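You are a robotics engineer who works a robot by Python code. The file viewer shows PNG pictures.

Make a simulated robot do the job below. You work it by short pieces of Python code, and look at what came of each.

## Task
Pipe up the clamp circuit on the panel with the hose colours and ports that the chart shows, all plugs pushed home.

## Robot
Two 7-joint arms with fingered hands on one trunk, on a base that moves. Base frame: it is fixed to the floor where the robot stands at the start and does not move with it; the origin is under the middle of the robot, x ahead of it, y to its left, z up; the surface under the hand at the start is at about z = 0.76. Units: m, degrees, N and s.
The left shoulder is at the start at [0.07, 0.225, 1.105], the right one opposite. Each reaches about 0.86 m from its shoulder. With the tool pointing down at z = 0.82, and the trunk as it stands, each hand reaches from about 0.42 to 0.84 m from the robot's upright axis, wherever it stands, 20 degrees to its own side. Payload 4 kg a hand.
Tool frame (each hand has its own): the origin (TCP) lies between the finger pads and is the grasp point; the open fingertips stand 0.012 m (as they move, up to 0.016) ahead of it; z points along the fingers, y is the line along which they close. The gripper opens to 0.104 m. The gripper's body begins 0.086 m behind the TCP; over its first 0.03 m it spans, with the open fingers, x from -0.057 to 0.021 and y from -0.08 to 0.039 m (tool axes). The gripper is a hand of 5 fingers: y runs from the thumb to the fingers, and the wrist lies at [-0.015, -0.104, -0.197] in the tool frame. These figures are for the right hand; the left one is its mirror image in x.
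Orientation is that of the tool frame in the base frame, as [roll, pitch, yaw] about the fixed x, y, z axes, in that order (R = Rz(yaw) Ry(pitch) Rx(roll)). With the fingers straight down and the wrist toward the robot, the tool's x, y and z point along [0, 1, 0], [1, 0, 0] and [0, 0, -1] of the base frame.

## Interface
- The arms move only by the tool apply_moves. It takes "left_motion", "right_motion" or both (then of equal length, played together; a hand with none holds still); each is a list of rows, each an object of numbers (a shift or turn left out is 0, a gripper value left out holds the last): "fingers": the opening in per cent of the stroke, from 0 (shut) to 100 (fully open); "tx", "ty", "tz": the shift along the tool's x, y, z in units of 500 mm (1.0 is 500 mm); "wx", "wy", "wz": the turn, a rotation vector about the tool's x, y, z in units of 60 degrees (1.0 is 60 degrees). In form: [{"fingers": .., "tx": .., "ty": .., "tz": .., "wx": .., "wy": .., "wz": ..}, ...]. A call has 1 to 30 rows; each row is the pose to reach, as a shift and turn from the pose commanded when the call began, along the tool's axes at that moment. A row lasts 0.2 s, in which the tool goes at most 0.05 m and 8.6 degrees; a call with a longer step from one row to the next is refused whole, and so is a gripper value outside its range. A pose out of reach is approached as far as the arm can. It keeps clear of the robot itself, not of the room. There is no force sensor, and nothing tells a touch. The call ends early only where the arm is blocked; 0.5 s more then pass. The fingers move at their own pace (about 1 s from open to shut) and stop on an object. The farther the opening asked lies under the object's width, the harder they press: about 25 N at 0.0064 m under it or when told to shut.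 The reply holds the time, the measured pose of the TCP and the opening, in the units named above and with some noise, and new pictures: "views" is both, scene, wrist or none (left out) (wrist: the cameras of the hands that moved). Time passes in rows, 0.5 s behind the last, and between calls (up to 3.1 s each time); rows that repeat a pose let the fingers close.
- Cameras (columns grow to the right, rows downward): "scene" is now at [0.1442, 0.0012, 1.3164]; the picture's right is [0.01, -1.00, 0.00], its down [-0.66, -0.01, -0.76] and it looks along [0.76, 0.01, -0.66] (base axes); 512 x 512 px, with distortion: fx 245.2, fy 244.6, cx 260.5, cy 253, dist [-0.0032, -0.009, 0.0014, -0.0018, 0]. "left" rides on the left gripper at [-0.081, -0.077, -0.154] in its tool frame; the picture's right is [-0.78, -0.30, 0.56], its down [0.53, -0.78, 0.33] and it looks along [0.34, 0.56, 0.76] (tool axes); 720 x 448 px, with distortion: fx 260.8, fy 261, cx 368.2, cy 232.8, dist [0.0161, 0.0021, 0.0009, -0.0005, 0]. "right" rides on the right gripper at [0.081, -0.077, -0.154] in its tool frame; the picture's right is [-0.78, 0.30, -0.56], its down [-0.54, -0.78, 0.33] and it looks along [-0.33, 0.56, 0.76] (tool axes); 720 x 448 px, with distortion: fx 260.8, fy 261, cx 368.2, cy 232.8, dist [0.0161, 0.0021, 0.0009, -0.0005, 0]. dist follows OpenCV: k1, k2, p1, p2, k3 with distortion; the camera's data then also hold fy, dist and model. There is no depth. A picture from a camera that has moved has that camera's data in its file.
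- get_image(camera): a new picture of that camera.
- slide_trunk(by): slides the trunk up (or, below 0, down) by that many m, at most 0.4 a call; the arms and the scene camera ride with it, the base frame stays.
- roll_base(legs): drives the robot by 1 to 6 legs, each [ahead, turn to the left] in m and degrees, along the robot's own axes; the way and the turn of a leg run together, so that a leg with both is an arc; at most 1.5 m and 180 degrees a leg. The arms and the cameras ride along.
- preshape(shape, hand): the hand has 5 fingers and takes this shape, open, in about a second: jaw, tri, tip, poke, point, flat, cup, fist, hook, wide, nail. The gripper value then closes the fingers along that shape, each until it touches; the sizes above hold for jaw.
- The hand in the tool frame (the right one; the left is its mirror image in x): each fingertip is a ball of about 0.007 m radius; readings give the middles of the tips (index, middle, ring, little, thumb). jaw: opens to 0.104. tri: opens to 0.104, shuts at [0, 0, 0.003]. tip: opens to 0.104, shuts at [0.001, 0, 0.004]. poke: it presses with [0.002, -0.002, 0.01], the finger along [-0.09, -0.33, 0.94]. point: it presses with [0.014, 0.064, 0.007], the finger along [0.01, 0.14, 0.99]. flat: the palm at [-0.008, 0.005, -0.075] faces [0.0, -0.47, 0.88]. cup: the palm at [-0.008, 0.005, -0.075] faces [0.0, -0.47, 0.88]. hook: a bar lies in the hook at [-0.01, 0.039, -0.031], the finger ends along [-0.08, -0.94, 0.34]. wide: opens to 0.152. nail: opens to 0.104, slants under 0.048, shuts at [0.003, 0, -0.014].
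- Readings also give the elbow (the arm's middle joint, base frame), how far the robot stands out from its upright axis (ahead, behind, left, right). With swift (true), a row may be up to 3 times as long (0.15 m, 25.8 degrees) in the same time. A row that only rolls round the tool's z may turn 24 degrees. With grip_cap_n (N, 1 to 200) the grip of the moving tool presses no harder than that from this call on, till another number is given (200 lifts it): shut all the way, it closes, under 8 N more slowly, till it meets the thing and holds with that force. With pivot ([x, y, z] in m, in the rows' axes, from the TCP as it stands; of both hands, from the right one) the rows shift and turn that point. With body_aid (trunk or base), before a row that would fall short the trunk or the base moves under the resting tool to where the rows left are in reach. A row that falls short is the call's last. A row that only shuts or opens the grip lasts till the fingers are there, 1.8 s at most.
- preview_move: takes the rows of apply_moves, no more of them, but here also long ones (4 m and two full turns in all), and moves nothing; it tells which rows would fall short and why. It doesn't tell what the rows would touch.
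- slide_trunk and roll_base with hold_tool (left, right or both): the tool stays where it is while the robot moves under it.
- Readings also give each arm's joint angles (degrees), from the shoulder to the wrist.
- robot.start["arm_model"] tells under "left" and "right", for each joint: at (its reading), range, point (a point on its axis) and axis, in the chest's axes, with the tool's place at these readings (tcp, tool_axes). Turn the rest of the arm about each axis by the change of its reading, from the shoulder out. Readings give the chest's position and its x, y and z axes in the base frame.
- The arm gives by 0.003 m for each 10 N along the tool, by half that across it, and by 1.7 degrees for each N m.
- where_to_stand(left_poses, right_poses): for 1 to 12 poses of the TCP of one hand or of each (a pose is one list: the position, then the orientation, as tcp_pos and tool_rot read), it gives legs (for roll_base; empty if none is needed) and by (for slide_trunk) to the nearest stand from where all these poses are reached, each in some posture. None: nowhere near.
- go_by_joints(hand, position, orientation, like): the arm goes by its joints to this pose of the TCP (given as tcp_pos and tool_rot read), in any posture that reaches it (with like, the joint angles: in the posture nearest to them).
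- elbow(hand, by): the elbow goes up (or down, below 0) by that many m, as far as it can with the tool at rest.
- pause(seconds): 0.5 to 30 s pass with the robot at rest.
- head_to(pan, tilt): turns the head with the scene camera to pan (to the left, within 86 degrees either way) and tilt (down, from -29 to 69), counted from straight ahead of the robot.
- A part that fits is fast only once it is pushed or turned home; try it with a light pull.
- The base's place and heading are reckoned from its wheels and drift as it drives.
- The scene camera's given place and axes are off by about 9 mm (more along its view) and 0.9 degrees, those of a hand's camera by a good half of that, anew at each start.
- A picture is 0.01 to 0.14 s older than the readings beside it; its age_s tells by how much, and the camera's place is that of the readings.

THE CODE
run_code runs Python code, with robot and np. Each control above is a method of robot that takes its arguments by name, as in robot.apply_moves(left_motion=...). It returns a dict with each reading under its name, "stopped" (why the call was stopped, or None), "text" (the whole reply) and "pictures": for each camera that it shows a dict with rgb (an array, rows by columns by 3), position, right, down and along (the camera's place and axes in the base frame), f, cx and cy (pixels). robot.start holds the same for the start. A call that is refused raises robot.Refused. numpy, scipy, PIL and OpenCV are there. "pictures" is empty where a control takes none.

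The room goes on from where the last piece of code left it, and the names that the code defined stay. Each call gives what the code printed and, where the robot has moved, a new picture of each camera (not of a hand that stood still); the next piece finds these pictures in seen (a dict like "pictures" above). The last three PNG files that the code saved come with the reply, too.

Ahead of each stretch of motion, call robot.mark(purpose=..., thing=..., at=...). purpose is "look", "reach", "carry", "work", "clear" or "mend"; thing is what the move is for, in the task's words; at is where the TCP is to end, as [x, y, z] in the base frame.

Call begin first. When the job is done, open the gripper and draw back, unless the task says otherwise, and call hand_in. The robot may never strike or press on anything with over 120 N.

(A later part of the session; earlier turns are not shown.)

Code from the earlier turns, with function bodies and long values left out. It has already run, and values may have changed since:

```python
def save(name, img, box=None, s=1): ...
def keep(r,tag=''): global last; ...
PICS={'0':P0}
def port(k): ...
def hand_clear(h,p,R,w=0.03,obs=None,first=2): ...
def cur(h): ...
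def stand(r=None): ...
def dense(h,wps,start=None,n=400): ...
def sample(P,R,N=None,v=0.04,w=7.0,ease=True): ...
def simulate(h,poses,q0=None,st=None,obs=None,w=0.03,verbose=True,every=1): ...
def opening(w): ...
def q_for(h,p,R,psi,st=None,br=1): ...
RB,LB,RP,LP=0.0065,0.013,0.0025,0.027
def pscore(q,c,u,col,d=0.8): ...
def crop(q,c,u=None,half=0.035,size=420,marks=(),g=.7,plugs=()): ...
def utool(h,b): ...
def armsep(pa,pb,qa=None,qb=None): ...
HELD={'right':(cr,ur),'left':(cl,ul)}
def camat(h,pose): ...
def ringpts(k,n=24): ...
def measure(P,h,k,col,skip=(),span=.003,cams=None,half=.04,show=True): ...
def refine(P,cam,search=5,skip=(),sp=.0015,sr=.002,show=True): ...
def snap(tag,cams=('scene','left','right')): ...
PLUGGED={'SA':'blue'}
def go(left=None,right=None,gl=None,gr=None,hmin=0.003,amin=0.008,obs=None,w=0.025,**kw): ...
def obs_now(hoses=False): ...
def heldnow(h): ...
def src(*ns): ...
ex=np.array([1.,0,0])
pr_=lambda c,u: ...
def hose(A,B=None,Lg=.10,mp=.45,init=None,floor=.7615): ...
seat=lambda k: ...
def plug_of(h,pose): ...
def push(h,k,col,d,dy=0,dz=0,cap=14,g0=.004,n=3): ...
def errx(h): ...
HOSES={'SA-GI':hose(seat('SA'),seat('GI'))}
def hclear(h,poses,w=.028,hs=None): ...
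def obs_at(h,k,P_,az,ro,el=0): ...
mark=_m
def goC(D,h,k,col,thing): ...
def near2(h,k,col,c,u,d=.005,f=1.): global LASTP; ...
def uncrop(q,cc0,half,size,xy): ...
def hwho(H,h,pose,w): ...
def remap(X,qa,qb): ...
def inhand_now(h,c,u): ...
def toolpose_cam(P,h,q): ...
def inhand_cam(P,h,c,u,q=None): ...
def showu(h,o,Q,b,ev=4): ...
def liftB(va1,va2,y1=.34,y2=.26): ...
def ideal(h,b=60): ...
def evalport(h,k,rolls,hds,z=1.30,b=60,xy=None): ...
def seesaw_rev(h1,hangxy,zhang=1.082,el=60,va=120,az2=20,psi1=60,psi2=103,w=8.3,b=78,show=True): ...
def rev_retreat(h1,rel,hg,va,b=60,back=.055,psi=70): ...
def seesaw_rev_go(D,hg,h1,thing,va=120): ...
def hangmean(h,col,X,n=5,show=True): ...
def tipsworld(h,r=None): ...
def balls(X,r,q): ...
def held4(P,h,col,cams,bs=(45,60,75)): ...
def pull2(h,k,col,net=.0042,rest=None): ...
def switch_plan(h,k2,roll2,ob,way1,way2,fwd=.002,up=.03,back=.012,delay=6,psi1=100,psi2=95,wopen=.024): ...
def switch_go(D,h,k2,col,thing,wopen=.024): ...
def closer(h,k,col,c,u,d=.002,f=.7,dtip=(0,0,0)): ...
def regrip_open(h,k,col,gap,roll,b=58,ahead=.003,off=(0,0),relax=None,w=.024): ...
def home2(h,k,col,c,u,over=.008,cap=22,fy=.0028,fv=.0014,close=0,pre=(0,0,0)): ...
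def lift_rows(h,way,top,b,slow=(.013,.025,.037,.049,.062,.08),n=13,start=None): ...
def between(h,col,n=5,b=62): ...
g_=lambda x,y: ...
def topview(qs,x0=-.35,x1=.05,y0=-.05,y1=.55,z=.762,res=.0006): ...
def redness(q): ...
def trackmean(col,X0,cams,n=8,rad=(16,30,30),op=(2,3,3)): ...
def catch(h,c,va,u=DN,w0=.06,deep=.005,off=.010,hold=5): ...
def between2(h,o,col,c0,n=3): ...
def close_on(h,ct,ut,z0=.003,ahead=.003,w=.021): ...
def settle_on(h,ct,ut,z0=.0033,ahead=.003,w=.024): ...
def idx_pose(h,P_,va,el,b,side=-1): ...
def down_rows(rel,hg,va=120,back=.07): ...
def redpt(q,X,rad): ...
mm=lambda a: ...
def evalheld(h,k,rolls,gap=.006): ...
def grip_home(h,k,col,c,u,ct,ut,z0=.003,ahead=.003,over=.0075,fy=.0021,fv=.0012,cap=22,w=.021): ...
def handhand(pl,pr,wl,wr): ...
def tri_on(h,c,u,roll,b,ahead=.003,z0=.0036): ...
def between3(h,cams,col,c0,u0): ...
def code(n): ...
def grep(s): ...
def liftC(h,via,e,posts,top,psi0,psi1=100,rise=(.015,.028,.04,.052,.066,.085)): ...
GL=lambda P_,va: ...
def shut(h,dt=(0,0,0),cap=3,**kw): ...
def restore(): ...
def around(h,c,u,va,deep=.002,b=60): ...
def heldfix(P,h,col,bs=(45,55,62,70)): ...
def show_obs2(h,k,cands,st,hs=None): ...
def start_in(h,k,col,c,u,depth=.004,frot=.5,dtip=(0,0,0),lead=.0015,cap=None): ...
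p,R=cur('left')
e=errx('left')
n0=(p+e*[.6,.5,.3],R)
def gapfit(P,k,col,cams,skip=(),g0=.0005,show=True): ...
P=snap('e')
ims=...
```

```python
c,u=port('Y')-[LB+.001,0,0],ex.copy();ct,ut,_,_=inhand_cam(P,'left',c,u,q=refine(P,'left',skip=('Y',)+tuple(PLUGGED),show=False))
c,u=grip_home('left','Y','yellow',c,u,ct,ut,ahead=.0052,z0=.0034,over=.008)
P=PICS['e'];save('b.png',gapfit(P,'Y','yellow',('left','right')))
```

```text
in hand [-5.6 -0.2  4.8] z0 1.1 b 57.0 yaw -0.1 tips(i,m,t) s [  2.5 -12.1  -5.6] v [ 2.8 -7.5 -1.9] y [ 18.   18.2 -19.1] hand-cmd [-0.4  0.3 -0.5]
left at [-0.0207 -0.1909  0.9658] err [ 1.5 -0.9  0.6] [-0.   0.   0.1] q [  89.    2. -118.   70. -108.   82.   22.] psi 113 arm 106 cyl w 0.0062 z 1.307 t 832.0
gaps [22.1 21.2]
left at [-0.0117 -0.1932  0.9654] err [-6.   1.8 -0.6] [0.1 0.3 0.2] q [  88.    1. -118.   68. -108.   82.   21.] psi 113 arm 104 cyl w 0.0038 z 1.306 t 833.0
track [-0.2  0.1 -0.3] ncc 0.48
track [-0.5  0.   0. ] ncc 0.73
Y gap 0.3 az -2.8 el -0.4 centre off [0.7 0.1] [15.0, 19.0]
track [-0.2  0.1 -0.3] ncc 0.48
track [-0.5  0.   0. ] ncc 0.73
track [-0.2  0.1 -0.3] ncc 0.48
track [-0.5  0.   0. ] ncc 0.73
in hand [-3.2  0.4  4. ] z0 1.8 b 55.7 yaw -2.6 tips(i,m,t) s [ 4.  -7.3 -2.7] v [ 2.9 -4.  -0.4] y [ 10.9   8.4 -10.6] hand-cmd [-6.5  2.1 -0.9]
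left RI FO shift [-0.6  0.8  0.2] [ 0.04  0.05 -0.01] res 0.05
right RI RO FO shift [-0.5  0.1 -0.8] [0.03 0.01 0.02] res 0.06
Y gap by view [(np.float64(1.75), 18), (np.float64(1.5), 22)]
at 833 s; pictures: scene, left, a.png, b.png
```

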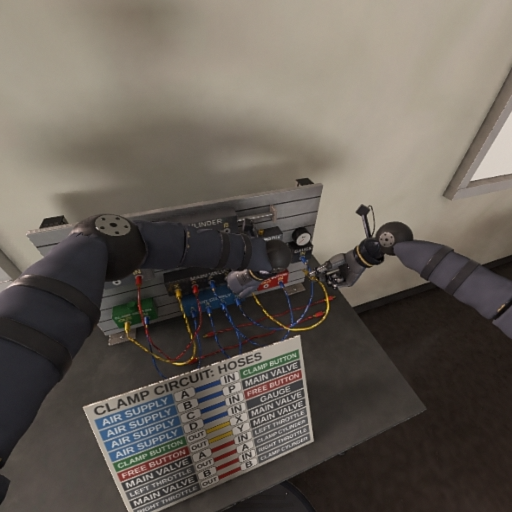

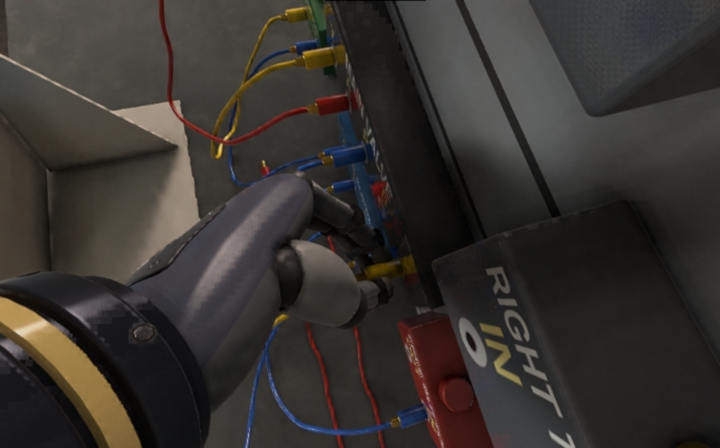

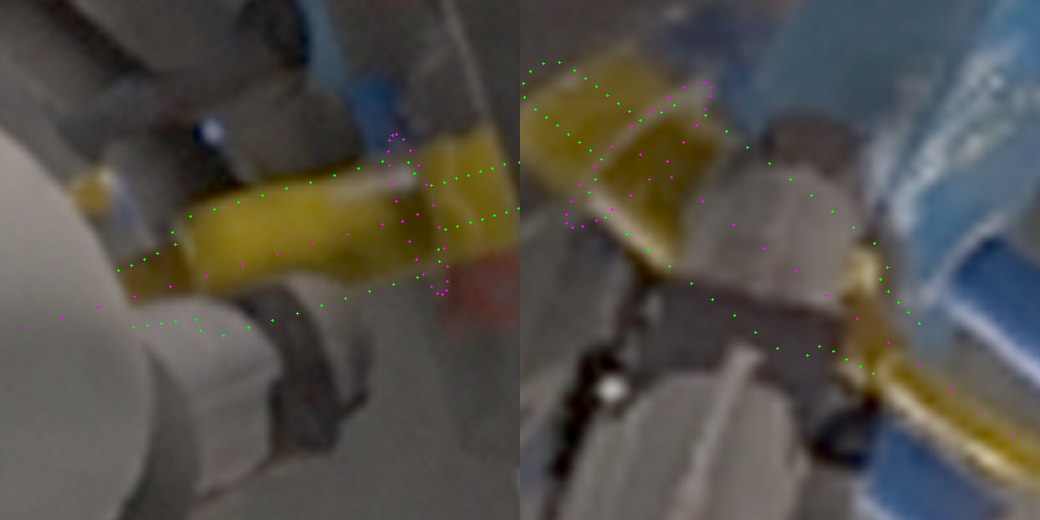

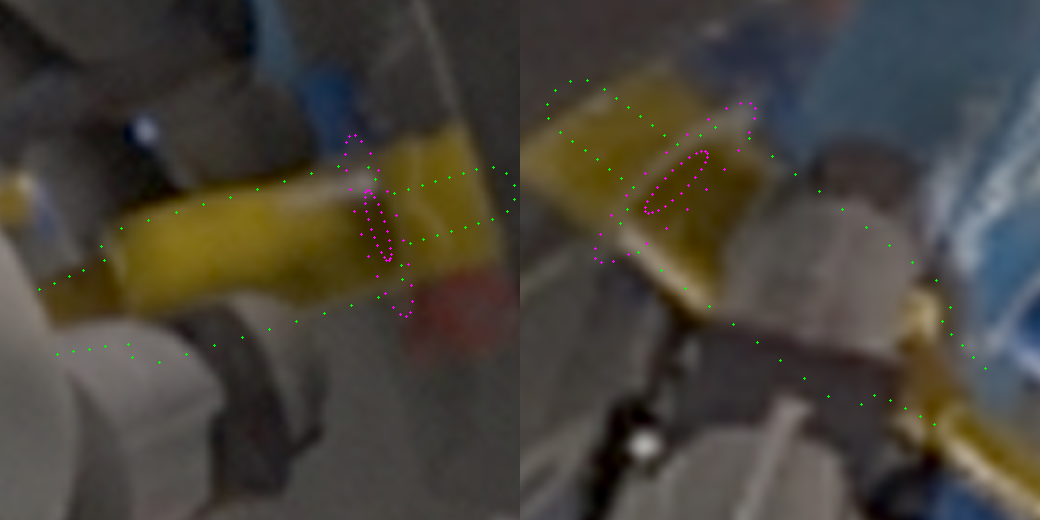

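```python
c,u=pull2('left','Y','yellow',net=.0036,rest=(0.0005,-.0003,-.0005));print(errx('left'))
PLUGGED['Y']='yellow';P=PICS['e'];o2,im2=heldfix(P,'right','yellow',bs=(50,62));save('b.png',im2);print(last['right_fingertips'])
evalheld('right','FO',(0,8,14),gap=0.)
ob=obs_at('left','FO',[-.12,.145,.135],25,64,-10);show_obs2('left','FO',[([-.12,.145,.135],25,64,-10)],stand())
D=switch_plan('left','FO',8,ob,[([-.075,-.165,1.01],.5)],[([-.095,-.325,.985],.4),([-.065,-.282,.915],.8)],delay=8,wopen=.022)
```

```text
left at [-0.0224 -0.1911  0.9653] err [ 3.1 -0.3  0.3] [-0.1 -0.2  0.2] q [  89.    2. -118.   70. -108.   82.   22.] psi 113 arm 106 cyl w 0.0043 z 1.307 t 834.0
track [0.8 0.4 0.2] ncc 0.53
track [ 0.8 -0.4 -0.1] ncc 0.72
Y gap 0.5 az -3.9 el 0.3 centre off [ 1.  -0.1] [18.0, 19.0]
track [0.8 0.4 0.2] ncc 0.53
track [ 0.8 -0.5 -0.1] ncc 0.72
[ 0.0031 -0.0003  0.0003]
50 [ 3.7 -1.2  4.4] yaw 2.2 [np.float64(67.0)] z0 1.4
62 [ 3.2 -1.1  4.3] yaw -2.7 [np.float64(69.0)] z0 2.6
[[0.0083, 0.0112, 0.0038], [-0.0091, 0.0112, 0.0045], [-0.025, -0.0063, -0.0601], [-0.0375, -0.0066, -0.0656], [0.0001, -0.0139, 0.0027]]
right FO 0 [[(0, 2, 'fb'), (2, 6, 'fb')], [(0, 3, 'fb'), (2, 6, 'fb')]] hose [21, 20] 88..128(e67) 88..128(e57)
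right FO 8 [[(0, 2, 'fb'), (22, 3, 'rt')], [(0, 3, 'fb'), (22, 3, 'rt')]] hose [19, 17] 80..128(e70) 80..128(e61)
right FO 14 [[(0, 2, 'fb'), (22, 3, 'rt')], [(0, 3, 'fb'), (22, 3, 'rt')]] hose [17, 14] 76..128(e72) 76..128(e63)
left FO [-0.12, 0.145, 0.135] 25 64 -10 d 0.39 elev 48 graze 11 [485. 245.] hand 52 cyl hose 29 44..124(e117)
left n 18 min mg 23 arm 107 hand 9 minq6 40 end q [  99.   41. -124.  117. -117.   40.   27.]
right n 18 min mg 10 arm 31 hand 32 minq6 63 end q [  62.    9.  -93.   70. -154.   83.  -23.]
sep 17
hose [40, 40, 40, 40, 41, 45, 44, 44, 43, 42, 40, 38, 36, 35, 33, 30, 30, 29] [48, 48, 48, 48, 48, 48, 48, 48, 46, 41, 35, 28, 22, 23, 27, 27, 19, 17]
room [2, 2, 2, 3, 7, 15, 21, 27, 34, 40, 48, 49, 49, 50, 50, 51, 51, 52] [66, 66, 66, 66, 66, 66, 66, 66, 64, 60, 54, 51, 49, 51, 44, 28, 17, 13]
at 834 s; pictures: scene, a.png, b.png
```

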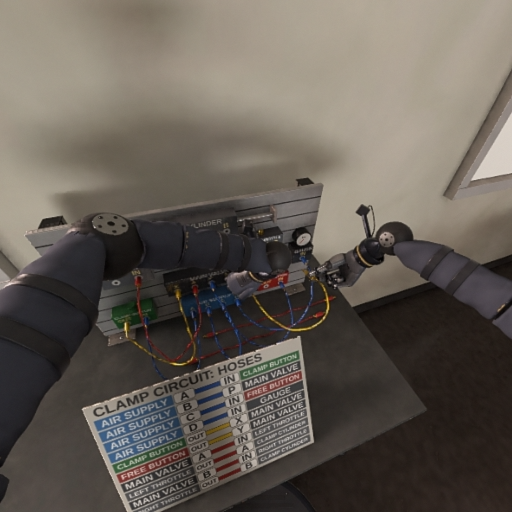

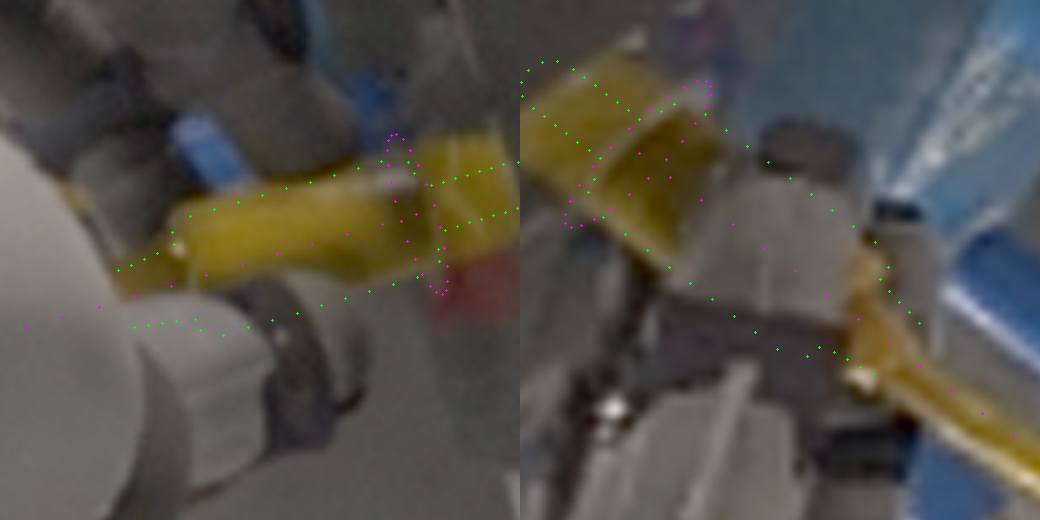

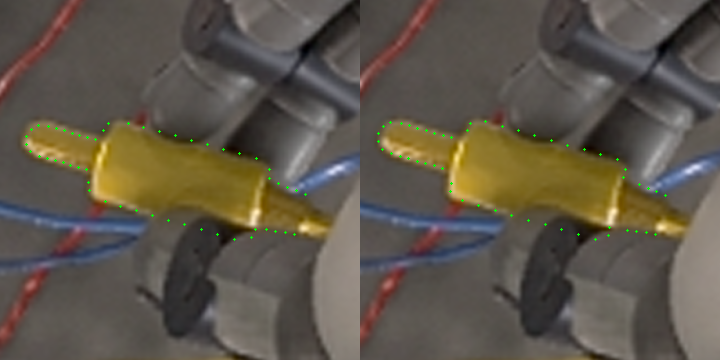

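```python
u_=utool('right',58);u_[1]=-.02;HELD['right']=(np.array([.0034,-.0011,.0043]),u_/np.linalg.norm(u_))
def seps(D):
    a=simulate('left',D['left'],verbose=False);b_=simulate('right',D['right'],verbose=False)
    return [int(1e3*armsep(x,y,u[0],v[0])) for x,y,u,v in zip(D['left'],D['right'],a,b_)]
ob=obs_at('left','FO',[-.12,.165,.138],26,63,-8);show_obs2('left','FO',[([-.12,.165,.138],26,63,-8)],stand())
D=switch_plan('left','FO',8,ob,[([-.075,-.155,1.01],.5)],[([-.095,-.325,.985],.4),([-.065,-.282,.915],.8)],delay=9,wopen=.022);print(seps(D))
init=None
for ps in D['right'][9::3]+[D['right'][-1]]:
    init=hose(seat('Y'),plug_of('right',ps),init=init);print(init[::5].round(3).tolist(),hclear('left',[ob],.022,hs=[init]))
```

```text
left FO [-0.12, 0.165, 0.138] 26 63 -8 d 0.40 elev 46 graze 11 [485. 252.] hand 56 cyl hose 34 40..120(e120)
left n 19 min mg 22 arm 107 hand 9 minq6 40 end q [ 100.   45. -125.  120. -121.   40.   26.]
right n 19 min mg 10 arm 30 hand 35 minq6 63 end q [  64.   10.  -97.   72. -153.   81.  -19.]
sep 35
hose [40, 40, 40, 40, 41, 45, 43, 42, 40, 39, 38, 37, 35, 32, 32, 32, 33, 34, 34] [48, 48, 48, 48, 48, 48, 48, 48, 48, 46, 42, 35, 28, 22, 22, 26, 27, 19, 18]
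room [2, 2, 2, 2, 6, 14, 21, 28, 34, 41, 42, 44, 46, 49, 53, 54, 55, 56, 56] [66, 66, 66, 66, 66, 66, 66, 66, 66, 64, 60, 54, 51, 49, 52, 44, 28, 18, 14]
[103, 103, 103, 107, 113, 123, 136, 149, 151, 150, 145, 136, 130, 126, 122, 103, 72, 46, 34]
[[-0.034, -0.192, 0.963], [-0.127, -0.209, 0.932], [-0.199, -0.272, 0.914], [-0.206, -0.351, 0.966], [-0.129, -0.358, 1.019]] [103]
[[-0.034, -0.192, 0.963], [-0.126, -0.194, 0.926], [-0.202, -0.246, 0.896], [-0.198, -0.325, 0.944], [-0.112, -0.329, 0.987]] [99]
[[-0.034, -0.192, 0.963], [-0.125, -0.171, 0.928], [-0.2, -0.197, 0.875], [-0.178, -0.281, 0.89], [-0.085, -0.287, 0.923]] [87]
[[-0.034, -0.192, 0.963], [-0.129, -0.171, 0.94], [-0.199, -0.186, 0.877], [-0.157, -0.259, 0.85], [-0.062, -0.27, 0.877]] [80]
[[-0.034, -0.192, 0.963], [-0.129, -0.171, 0.94], [-0.199, -0.186, 0.877], [-0.157, -0.259, 0.85], [-0.062, -0.27, 0.877]] [80]
at 834 s; pictures: none, as the robot has not moved
```

```python
def switch_go(D,h,k2,col,thing,wopen=.024,cap=3):
    o='left' if h=='right' else 'right';mark('carry',thing,D[o][-1][0])
    if go(left=D['left'],right=D['right'],**{'g'+h[0]:opening(wopen),'g'+o[0]:0},hmin=-.003,grip_cap_n=cap,w=.018):
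        P=snap('m1');c,u,im,qs=measure(P,o,k2,col);save('a.png',im);inhand_cam(P,o,c,u,q=qs[0]);return c,u
r=switch_go(D,'left','FO','yellow','yellow plug to free button OUT',wopen=.022)
if r is not None: c,u=r;save('b.png',gapfit(PICS['m1'],'Y','yellow',('left','right')))
```

```text
left at [-0.12   -0.105   1.0158] err [ 0.2  1.2 -0.3] [ 0.1 -0.3  0.3] q [  92.   48. -114.  120. -121.   47.   20.] psi 104 arm 148 cyl w 0.0235 z 1.304 t 838.3
right at [-0.0462 -0.2712  0.8795] err [-0.5  0.6 -1.2] [ 0.2  0.  -0. ] q [  65.   10.  -99.   72. -152.   81.  -18.] psi 85 arm 31 chart w 0.0066 z 1.304 t 838.3
right FO shift [ 0.2 -0.   0.1] [-0. -0.  0.] res 0.0
left RI RO MB shift [ 0.2  1.  -1.4] [-0.01 -0.02  0.03] res 0.22
tip-port mm [-16.5   2.    6.7] az 6.2 el 22.8 vs held [-2.5  2.   6.7] [56.0, 69.0]
in hand [1.7 0.2 6.8] z0 6.5 b 80.0 yaw -9.9 tips(i,m,t) s [  4.  -12.8  -0.4] v [4.1 0.4 3.9] y [ 11.   11.  -12.7] hand-cmd [-0.1  0.2 -0.6]
left RI RO MB shift [ 0.2  1.  -1.4] [-0.01 -0.02  0.03] res 0.22
right FO shift [ 0.2 -0.   0.1] [-0. -0.  0.] res 0.0
Y gap by view [(np.float64(-0.25), 47), (np.float64(0.0), 17)]
at 838 s; pictures: scene, right, left, a.png, b.png
```

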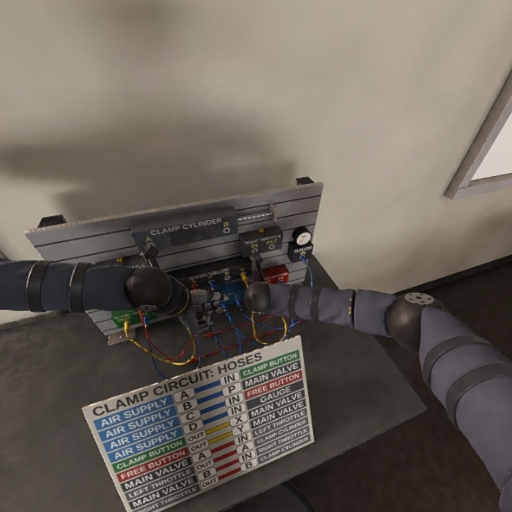

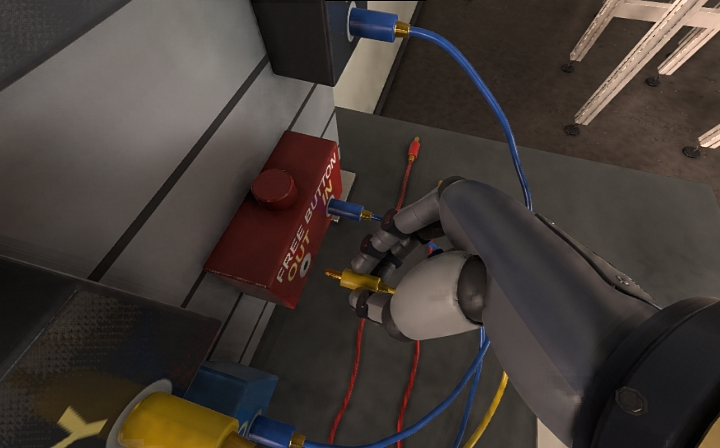

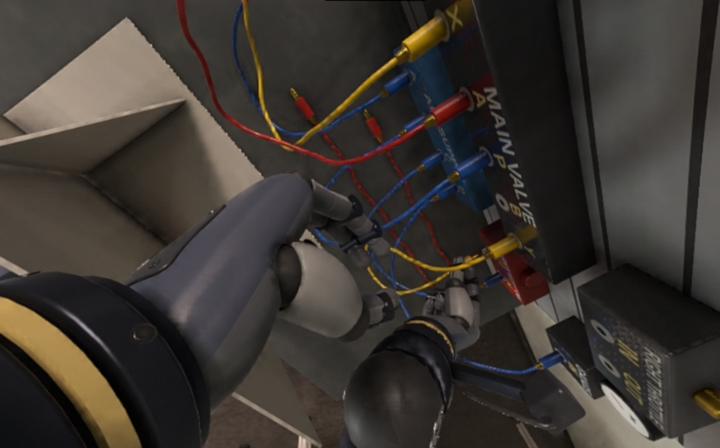

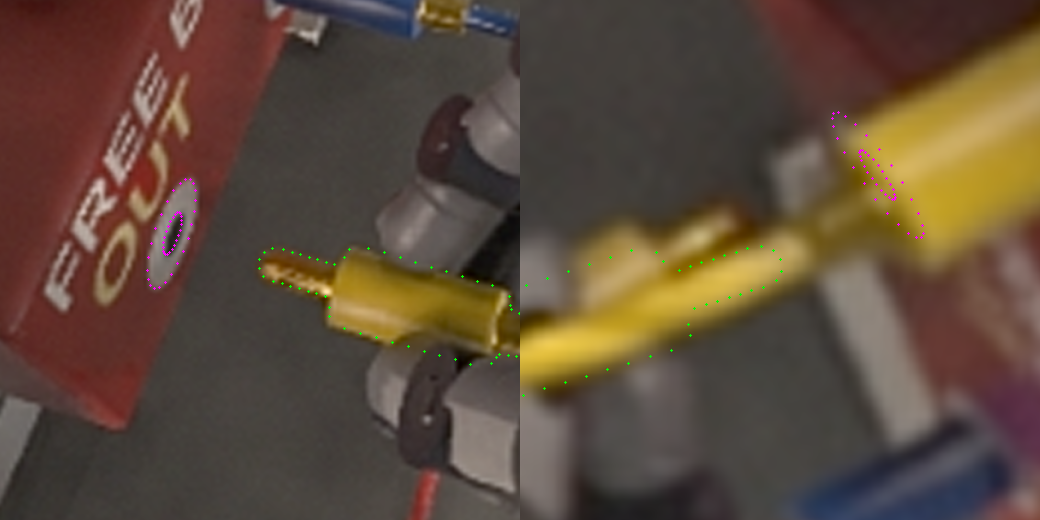

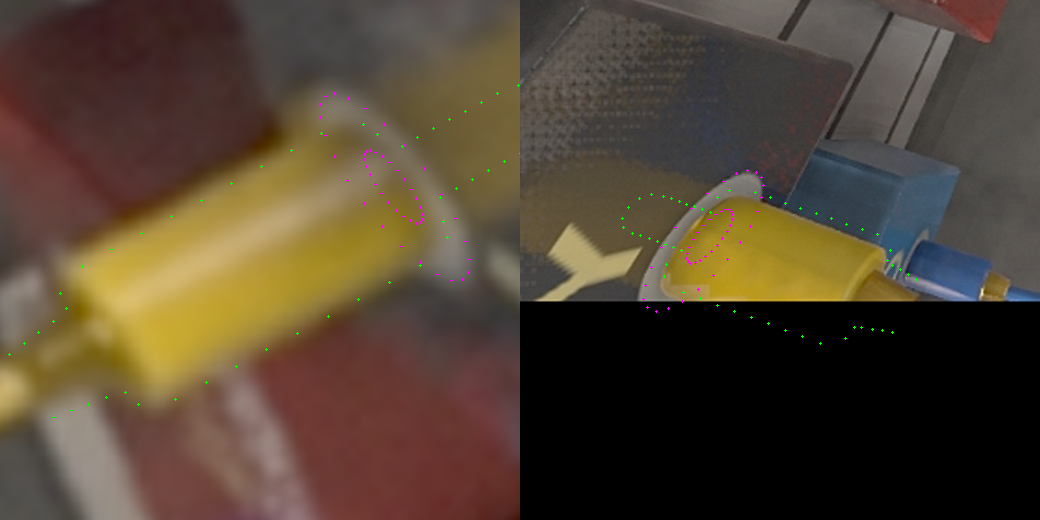

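```python
def sight(h,pose,k,hs=None,pts=((0,0,0),(-.012,0,0),(-.028,0,0))):
    cam=camat(h,pose)['position'];hs=list(HOSES.values()) if hs is None else hs;Pt=[np.vstack([x+(np.roll(x,-1,0)-x)*f for f in(0,.25,.5,.75)])[np.tile(np.arange(len(x))<len(x)-1,4)] for x in hs];Pt=np.vstack(Pt);rr=np.full(len(Pt),.002)
    for kk in PLUGGED: Pt=np.vstack([Pt,port(kk)-np.outer(np.arange(.003,.034,.004),ex)]);rr=np.r_[rr,[.0065]*8]
    o=[]
    for d in pts:
        K=port(k)+d;v=cam-K;L=np.linalg.norm(v);v/=L;t=np.clip((Pt-K)@v,.012,L);dd=(np.linalg.norm(Pt-K-np.outer(t,v),axis=1)-rr)*L/np.maximum(L-t,.02);o.append(int(dd.min()*1e3))
    return o
HY=hose(seat('Y'),heldnow('right'));hs=list(HOSES.values())+[HY];qr_=np.array(last['right_joint angles'])
for P_,az,ro,el in(([-.12,.165,.138],26,63,-8),([-.12,.19,.138],26,75,-8),([-.12,.20,.138],26,80,-5),([-.12,.215,.138],26,75,-5),([-.12,.175,.138],26,85,-5),([-.12,.165,.16],26,48,-8),([-.125,.165,.17],26,52,-8)):
    ps=obs_at('left','FO',P_,az,ro,el);show_obs2('left','FO',[(P_,az,ro,el)],stand(),hs);print('   sight',sight('left',ps,'FO',hs),'sep',int(1e3*armsep(ps,cur('right'),q_for('left',*ps,100),qr_)))
```

```text
left FO [-0.12, 0.165, 0.138] 26 63 -8 d 0.40 elev 46 graze 11 [485. 252.] hand 56 cyl hose 34 40..120(e120)
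   sight [-4, -4, 0] sep 34
left FO [-0.12, 0.19, 0.138] 26 75 -8 d 0.42 elev 39 graze 9 [482. 241.] hand 48 cyl hose 37 36..116(e121)
   sight [15, 15, 19] sep 60
left FO [-0.12, 0.2, 0.138] 26 80 -5 d 0.43 elev 35 graze 9 [473. 232.] hand 56 lt hose 35 32..116(e121)
   sight [24, 24, 27] sep 71
left FO [-0.12, 0.215, 0.138] 26 75 -5 d 0.44 elev 36 graze 9 [477. 248.] hand 64 cyl hose 26 28..116(e123)
   sight [21, 21, 24] sep 83
left FO [-0.12, 0.175, 0.138] 26 85 -5 d 0.41 elev 35 graze 9 [469. 213.] hand 48 lt hose 30 40..116(e119)
   sight [25, 25, 28] sep 50
left FO [-0.12, 0.165, 0.16] 26 48 -8 d 0.42 elev 55 graze 12 [488. 273.] hand 76 chart hose 56 48..124(e121)
   sight [11, 12, 19] sep 28
left FO [-0.125, 0.165, 0.17] 26 52 -8 d 0.43 elev 54 graze 12 [484. 261.] hand 75 chart hose 66 44..124(e123)
   sight [8, 10, 16] sep 28
at 838 s; pictures: none, as the robot has not moved
```

```python
ob=obs_at('left','FO',[-.125,.19,.138],26,75,-4);print(sight('left',ob,'FO',hs),hclear('left',[ob],.022,hs))
mark('look','free button OUT',ob[0])
if go(left=sample(*dense('left',[ob]),v=.02,w=5)):
    P=snap('m1');c,u,im,qs=measure(P,'right','FO','yellow');save('a.png',im);inhand_cam(P,'right',c,u,q=qs[0])
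```

```text
[16, 17, 21] [38]
left at [-0.125  -0.08    1.0158] err [-0.1 -0.6 -0.3] [-0.  -0.2 -0.2] q [  85.   59. -113.  123. -127.   32.   19.] psi 103 arm 129 chart w 0.0235 z 1.304 t 840.3
right FO shift [0.2 0.  0.1] [-0. -0.  0.] res 0.0
left RI RO MB FO shift [ 0.1  0.1 -1.2] [ 0.05 -0.04 -0.03] res 0.16
tip-port mm [-14.3  -1.5  -7.1] az -0.9 el -4.2 vs held [-0.3 -1.5 -7.1] [54.0, 40.0]
in hand [1.1 0.8 8.1] z0 7.3 b 54.0 yaw 0.4 tips(i,m,t) s [  3.4 -10.3  -4.4] v [ 7.7 -3.1  3.7] y [ 10.4  10.4 -13.3] hand-cmd [-0.2  0.1 -0.5]
at 840 s; pictures: scene, left, a.png
```

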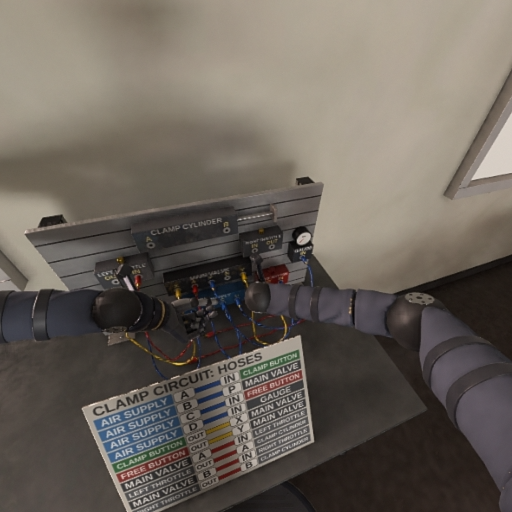

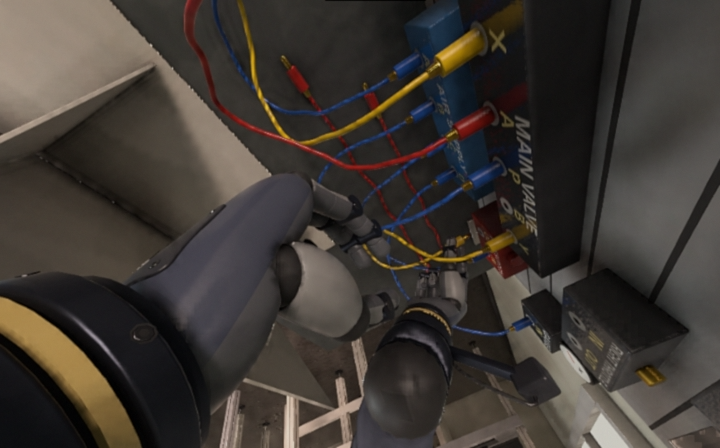

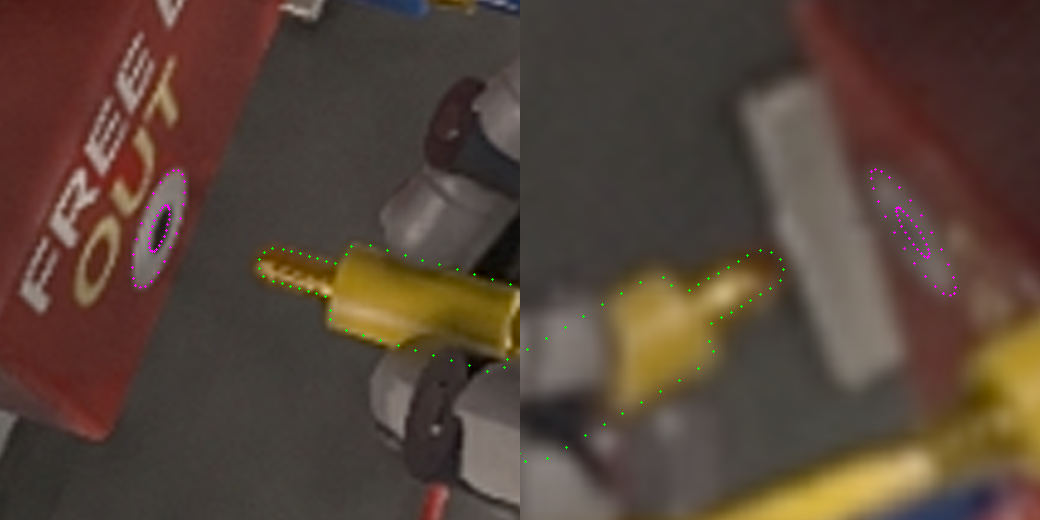

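```python
r=near2('right','FO','yellow',c,u,d=.005,f=.7)
if r: c,u=r;print(((c+LP*u-port('FO'))*1e3).round(1),u.round(3))
```

```text
right at [-0.0373 -0.2701  0.8849] err [-1.7  0.3 -0.3] [ 0.1  0.3 -0.1] q [  65.   10.  -99.   72. -154.   80.  -16.] psi 86 arm 32 chart w 0.0066 z 1.304 t 841.2
track [-0.1 -0.   0. ] ncc 0.96
track [-0.  -0.1  0.1] ncc 0.93
ball-port mm [-8.  -0.3 -0.3] az -0.5 el -2.3 [52.0, 23.0]
[-5.4 -0.3 -0.3] [ 0.999 -0.007 -0.032]
at 841 s; pictures: scene, right, a.png
```

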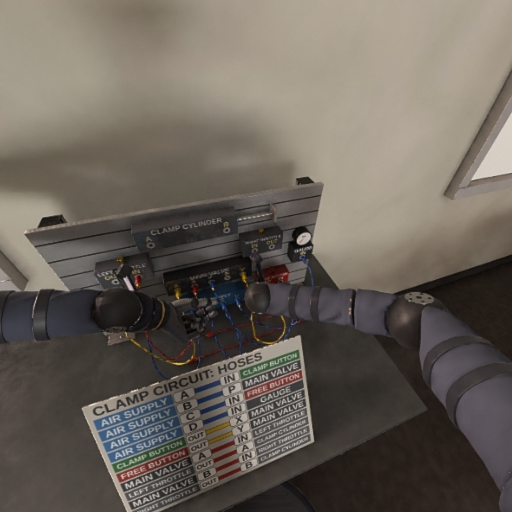

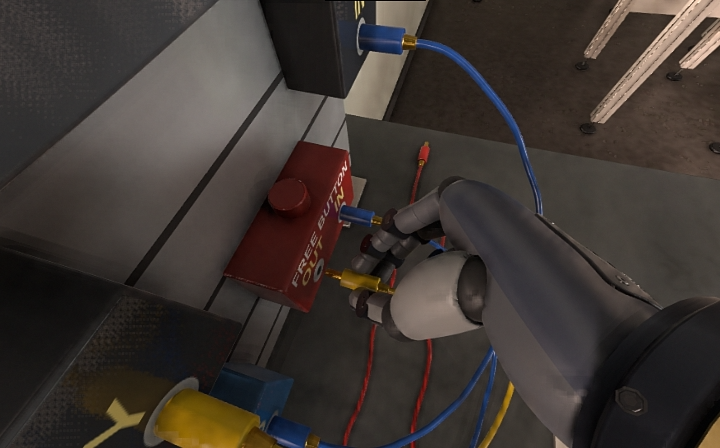

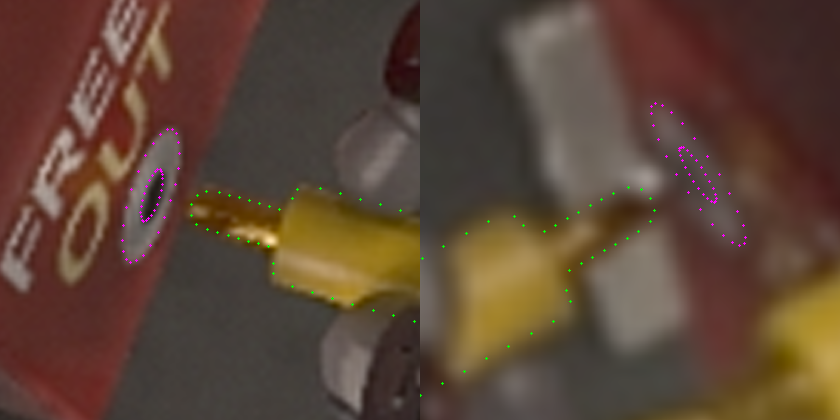

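```python
print(hand_clear('right',cur('right')[0]+[.016,0,0],cur('right')[1],.01,{k:v for k,v in obs_now().items() if k!='fb'}))
c,u=start_in('right','FO','yellow',c,u,depth=.0112,cap=6,frot=.4)
```

```text
(np.float64(0.01516463522002736), 'pFI', np.int64(7))
right at [-0.027  -0.2697  0.8845] err [-1.3  0.3  0.2] [-0.2  0.2  0.3] q [  67.    8. -103.   70. -152.   77.  -15.] psi 90 arm 36 chart w 0.0066 z 1.304 t 842.7
right at [-0.0208 -0.2685  0.8845] err [-3.  -1.   0.2] [-0.2  0.3  0.2] q [  67.    8. -103.   68. -151.   76.  -15.] psi 90 arm 38 chart w 0.0080 z 1.304 t 843.4
track [-0.1  0.1 -0.1] ncc 0.89
track [-0.1 -0.8  0.9] ncc 0.78
FO gap 7.3 az 0.0 el -1.7 centre off [0.2 0.6] [31.0, 22.0]
track [-0.1  0.1 -0.1] ncc 0.89
track [-0.1 -0.8  0.9] ncc 0.78
track [-0.1  0.1 -0.1] ncc 0.89
track [-0.1 -0.8  0.9] ncc 0.78
in hand [-0.7  1.1  6.5] z0 7.0 b 53.0 yaw 0.5 tips(i,m,t) s [ 5.4 -8.  -1.1] v [ 7.6 -3.   2.9] y [  8.9   9.7 -12.6] hand-cmd [-2.7 -1.  -0.4]
at 843 s; pictures: scene, right, a.png
```

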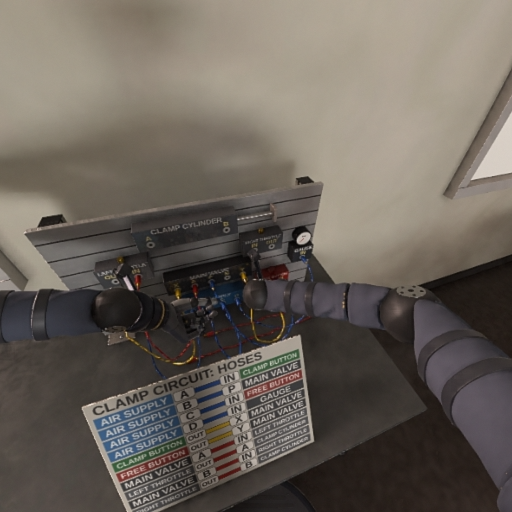

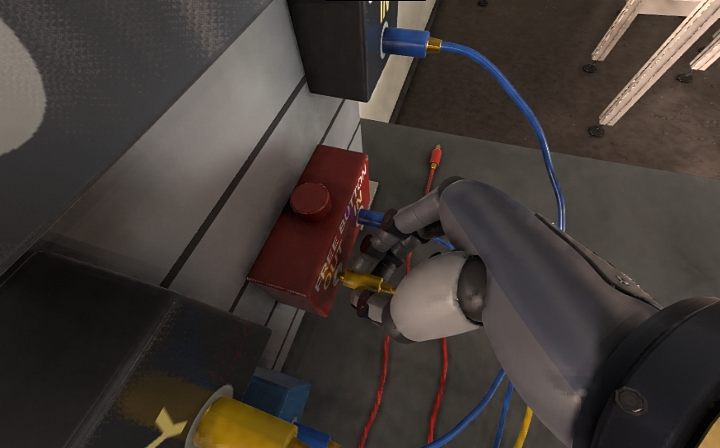

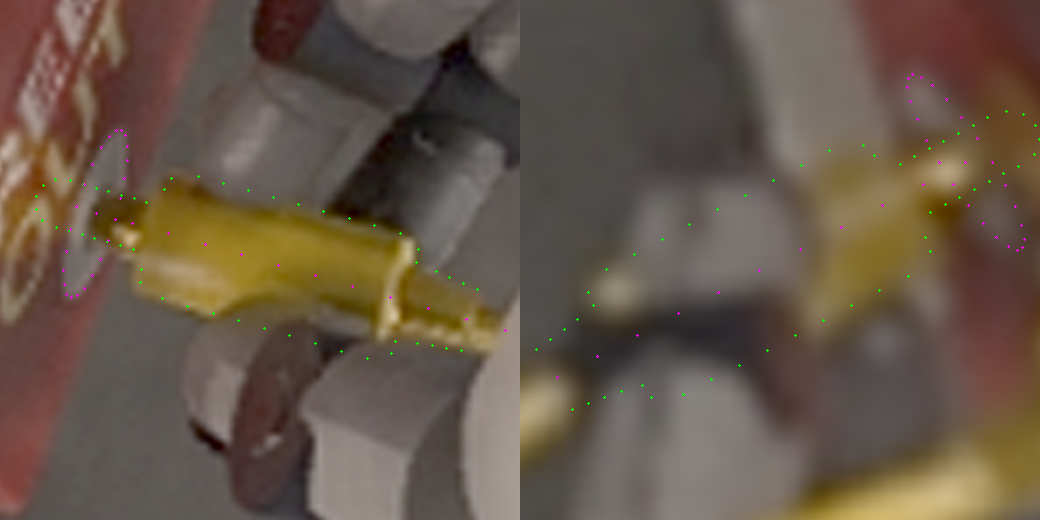

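```python
r=regrip_open('right','FO','yellow',.0065,8,b=56,ahead=.004,off=(.0006,0),w=.021)
if r: c,u,ct,ut=r
```

```text
right at [-0.0255 -0.2698  0.8808] err [-0.6 -0.4 -0.3] [0.1 0.1 0.2] q [  67.    8. -103.   68. -150.   76.  -16.] psi 90 arm 39 chart w 0.0205 z 1.304 t 845.1
track [ 0.4  0.1 -0.4] ncc 0.90
track [ 0.5 -0.3  0.3] ncc 0.89
FO gap 7.3 az -0.6 el -0.3 centre off [0.1 0.1] [51.0, 21.0]
track [ 0.4  0.1 -0.4] ncc 0.90
track [ 0.5 -0.3  0.3] ncc 0.89
in hand [3.3 0.2 4.9] z0 2.7 b 55.8 yaw 0.8 tips(i,m,t) s [  4.8 -10.8  -4.2] v [ 4.2 -6.  -0.2] y [ 17.4  16.8 -17.8] hand-cmd [-0.2 -0.2 -0.6]
at 845 s; pictures: scene, right, a.png
```

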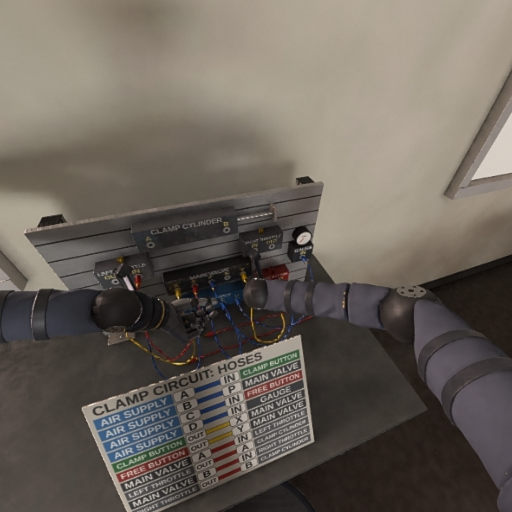

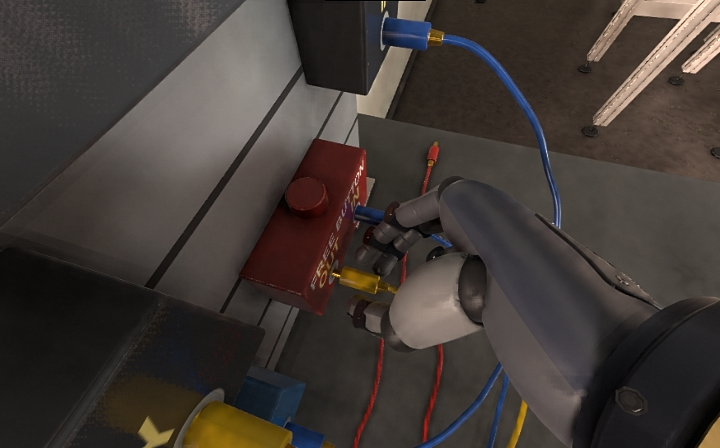

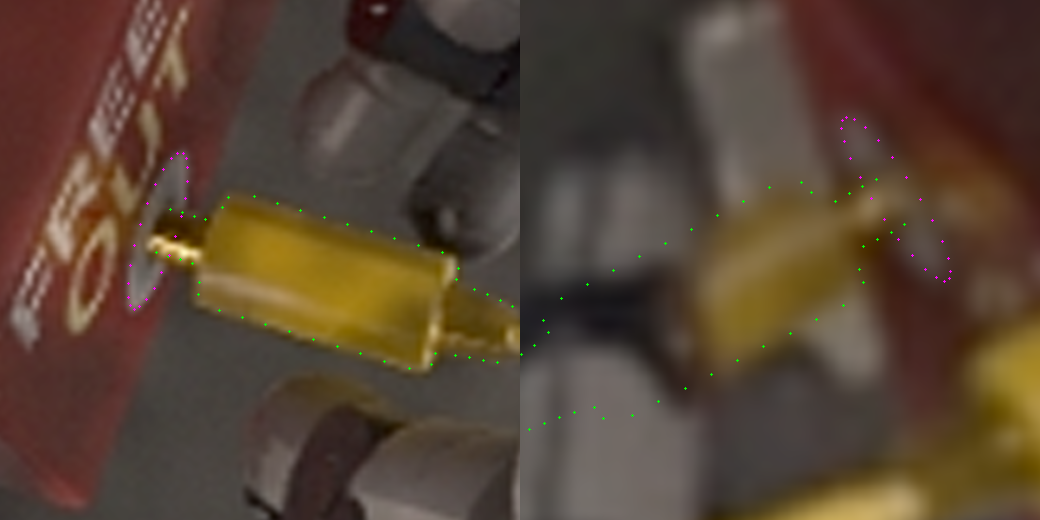

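```python
c,u=grip_home('right','FO','yellow',c,u,ct,ut,ahead=.0048,z0=.0031,over=.008)
```

```text
right at [-0.0266 -0.2704  0.881 ] err [0.1 0.6 0. ] [0.1 0.1 0.2] q [  67.    8. -103.   68. -150.   77.  -16.] psi 90 arm 39 chart w 0.0076 z 1.304 t 847.0
gaps [22.9 19.8]
right at [-0.0113 -0.2683  0.88  ] err [-8.2 -2.3  0.7] [-0.   0.4 -0.3] q [  67.    6. -102.   64. -149.   76.  -18.] psi 90 arm 39 chart w 0.0061 z 1.303 t 848.3
track [-1.2 -0.5  0.1] ncc 0.86
track [ 0.8 -0.2  0.6] ncc 0.73
FO gap 6.2 az 5.8 el -0.9 centre off [-2.3  0.3] [38.0, 20.0]
track [-1.2 -0.5  0.1] ncc 0.85
track [ 0.8 -0.2  0.5] ncc 0.73
track [-1.2 -0.5  0.1] ncc 0.85
track [ 0.8 -0.2  0.6] ncc 0.72
in hand [-0.3  1.9  2.6] z0 2.8 b 54.5 yaw -5.8 tips(i,m,t) s [ 5.7 -8.9 -2.9] v [ 3.1 -7.  -0.9] y [  9.7   6.8 -11.3] hand-cmd [-9.1 -2.5  0.6]
at 848 s; pictures: scene, right, left, a.png
```

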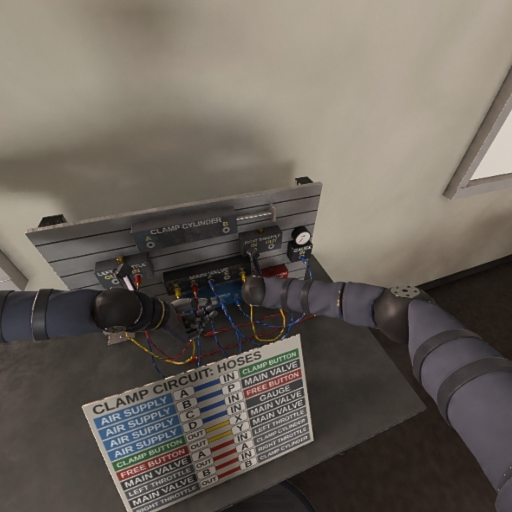

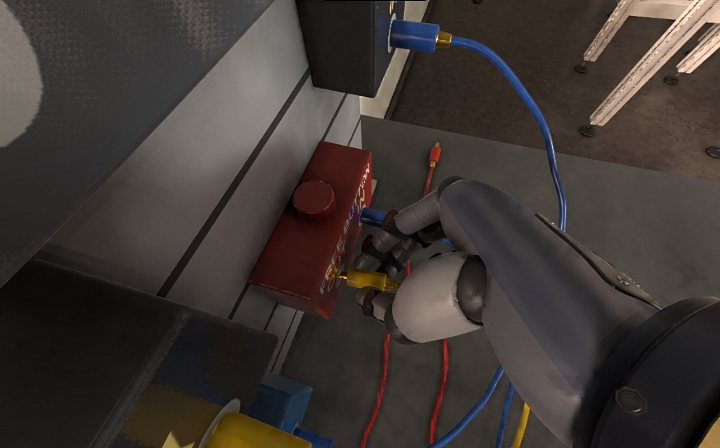

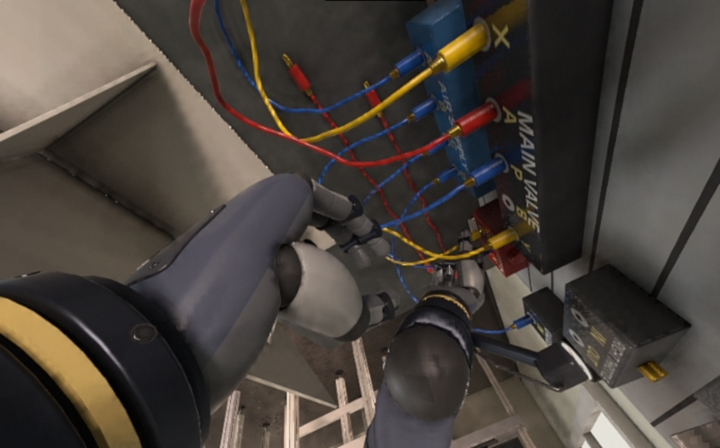

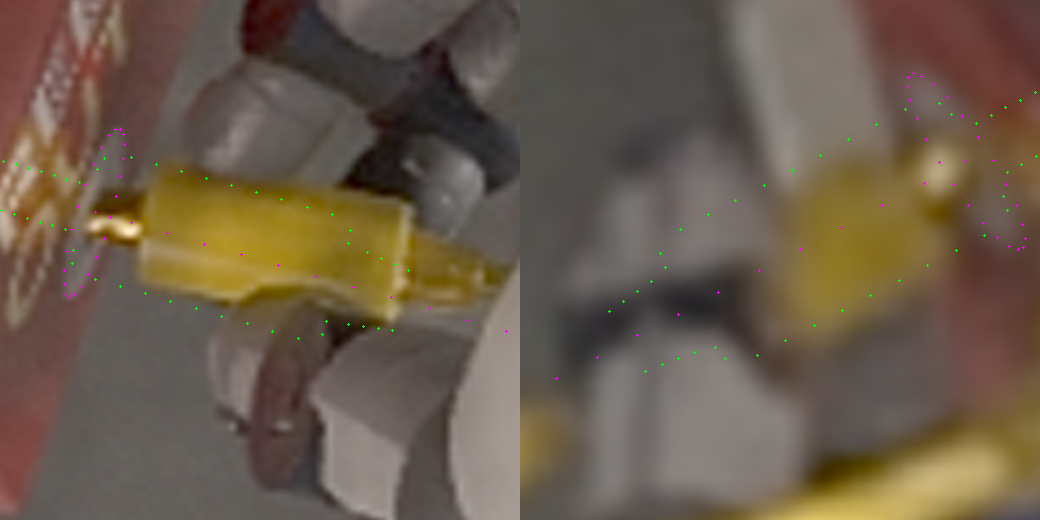

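```python
c,u=push('right','FO','yellow',-.0005,dy=.003,dz=-.0002,cap=22,g0=.004,n=2)
P=PICS['e'];_=inhand_cam(P,'right',c,u);print(last['right_fingertips'])
```

```text
right at [-0.0118 -0.2653  0.8798] err [-8.3 -4.6 -0. ] [-0.2  0.3 -0.5] q [  67.    6. -102.   64. -149.   76.  -18.] psi 90 arm 39 chart w 0.0065 z 1.303 t 849.0
track [-0.9 -0.8  0.7] ncc 0.84
track [ 0.7 -0.3  0.2] ncc 0.67
FO gap 6.2 az 5.6 el -1.0 centre off [-2.1  0.2] [38.0, 21.0]
track [-0.9 -0.8  0.7] ncc 0.84
track [ 0.7 -0.2  0.2] ncc 0.67
in hand [-0.4  2.1  2. ] z0 2.3 b 54.4 yaw -5.7 tips(i,m,t) s [ 6.2 -8.4 -3.8] v [ 2.8 -7.4 -2.4] y [  9.5   6.6 -11.3] hand-cmd [-8.2 -5.1  0.4]
[[0.007, 0.0116, 0.0039], [-0.0111, 0.0087, 0.0035], [-0.0244, -0.0036, -0.0658], [-0.0367, -0.0056, -0.0707], [-0.0058, -0.0092, 0.0011]]
at 849 s; pictures: scene, a.png
```

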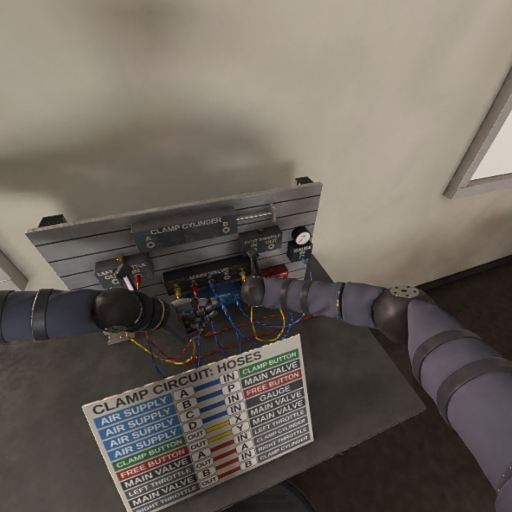

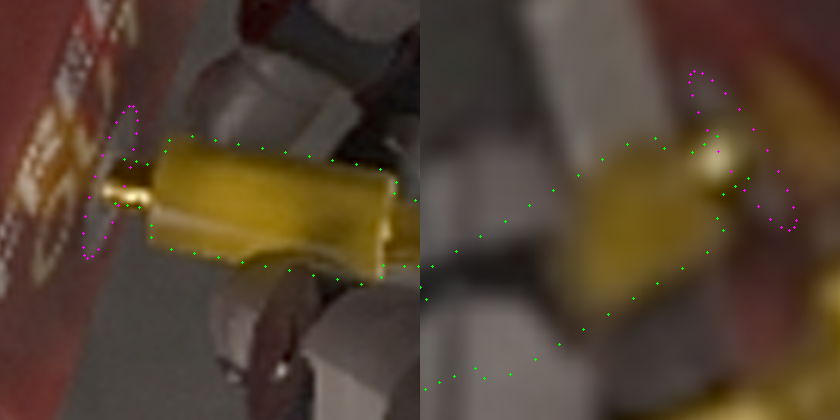

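```python
e=errx('right');r=regrip_open('right','FO','yellow',.0062,8,b=56,ahead=.003,off=(.0008,0),w=.021,relax=e*[1,.95,1])
if r: c,u,ct,ut=r
print(last['right_fingertips'])
```

```text
right at [-0.0242 -0.2696  0.8808] err [-0.7 -0.3 -0.2] [0.1 0.1 0.1] q [  67.    7. -103.   67. -150.   76.  -17.] psi 90 arm 39 chart w 0.0215 z 1.303 t 850.6
track [ 0.1  0.  -0.1] ncc 0.89
track [ 0.4 -0.5  0.4] ncc 0.85
FO gap 5.9 az 1.0 el -2.0 centre off [-0.5  0.7] [49.0, 19.0]
track [ 0.1  0.  -0.1] ncc 0.89
track [ 0.4 -0.5  0.4] ncc 0.84
in hand [3.2 0.8 4.6] z0 2.2 b 54.0 yaw -0.6 tips(i,m,t) s [  4.3 -10.9  -3.2] v [ 3.7 -6.7 -0.5] y [ 17.6  17.4 -18.9] hand-cmd [ 0.1 -0.3 -0.2]
[[0.009, 0.0184, 0.0042], [-0.0094, 0.0182, 0.0037], [-0.0254, -0.0075, -0.0559], [-0.0357, -0.008, -0.0613], [0.0002, -0.0181, 0.003]]
at 851 s; pictures: scene, right, a.png
```

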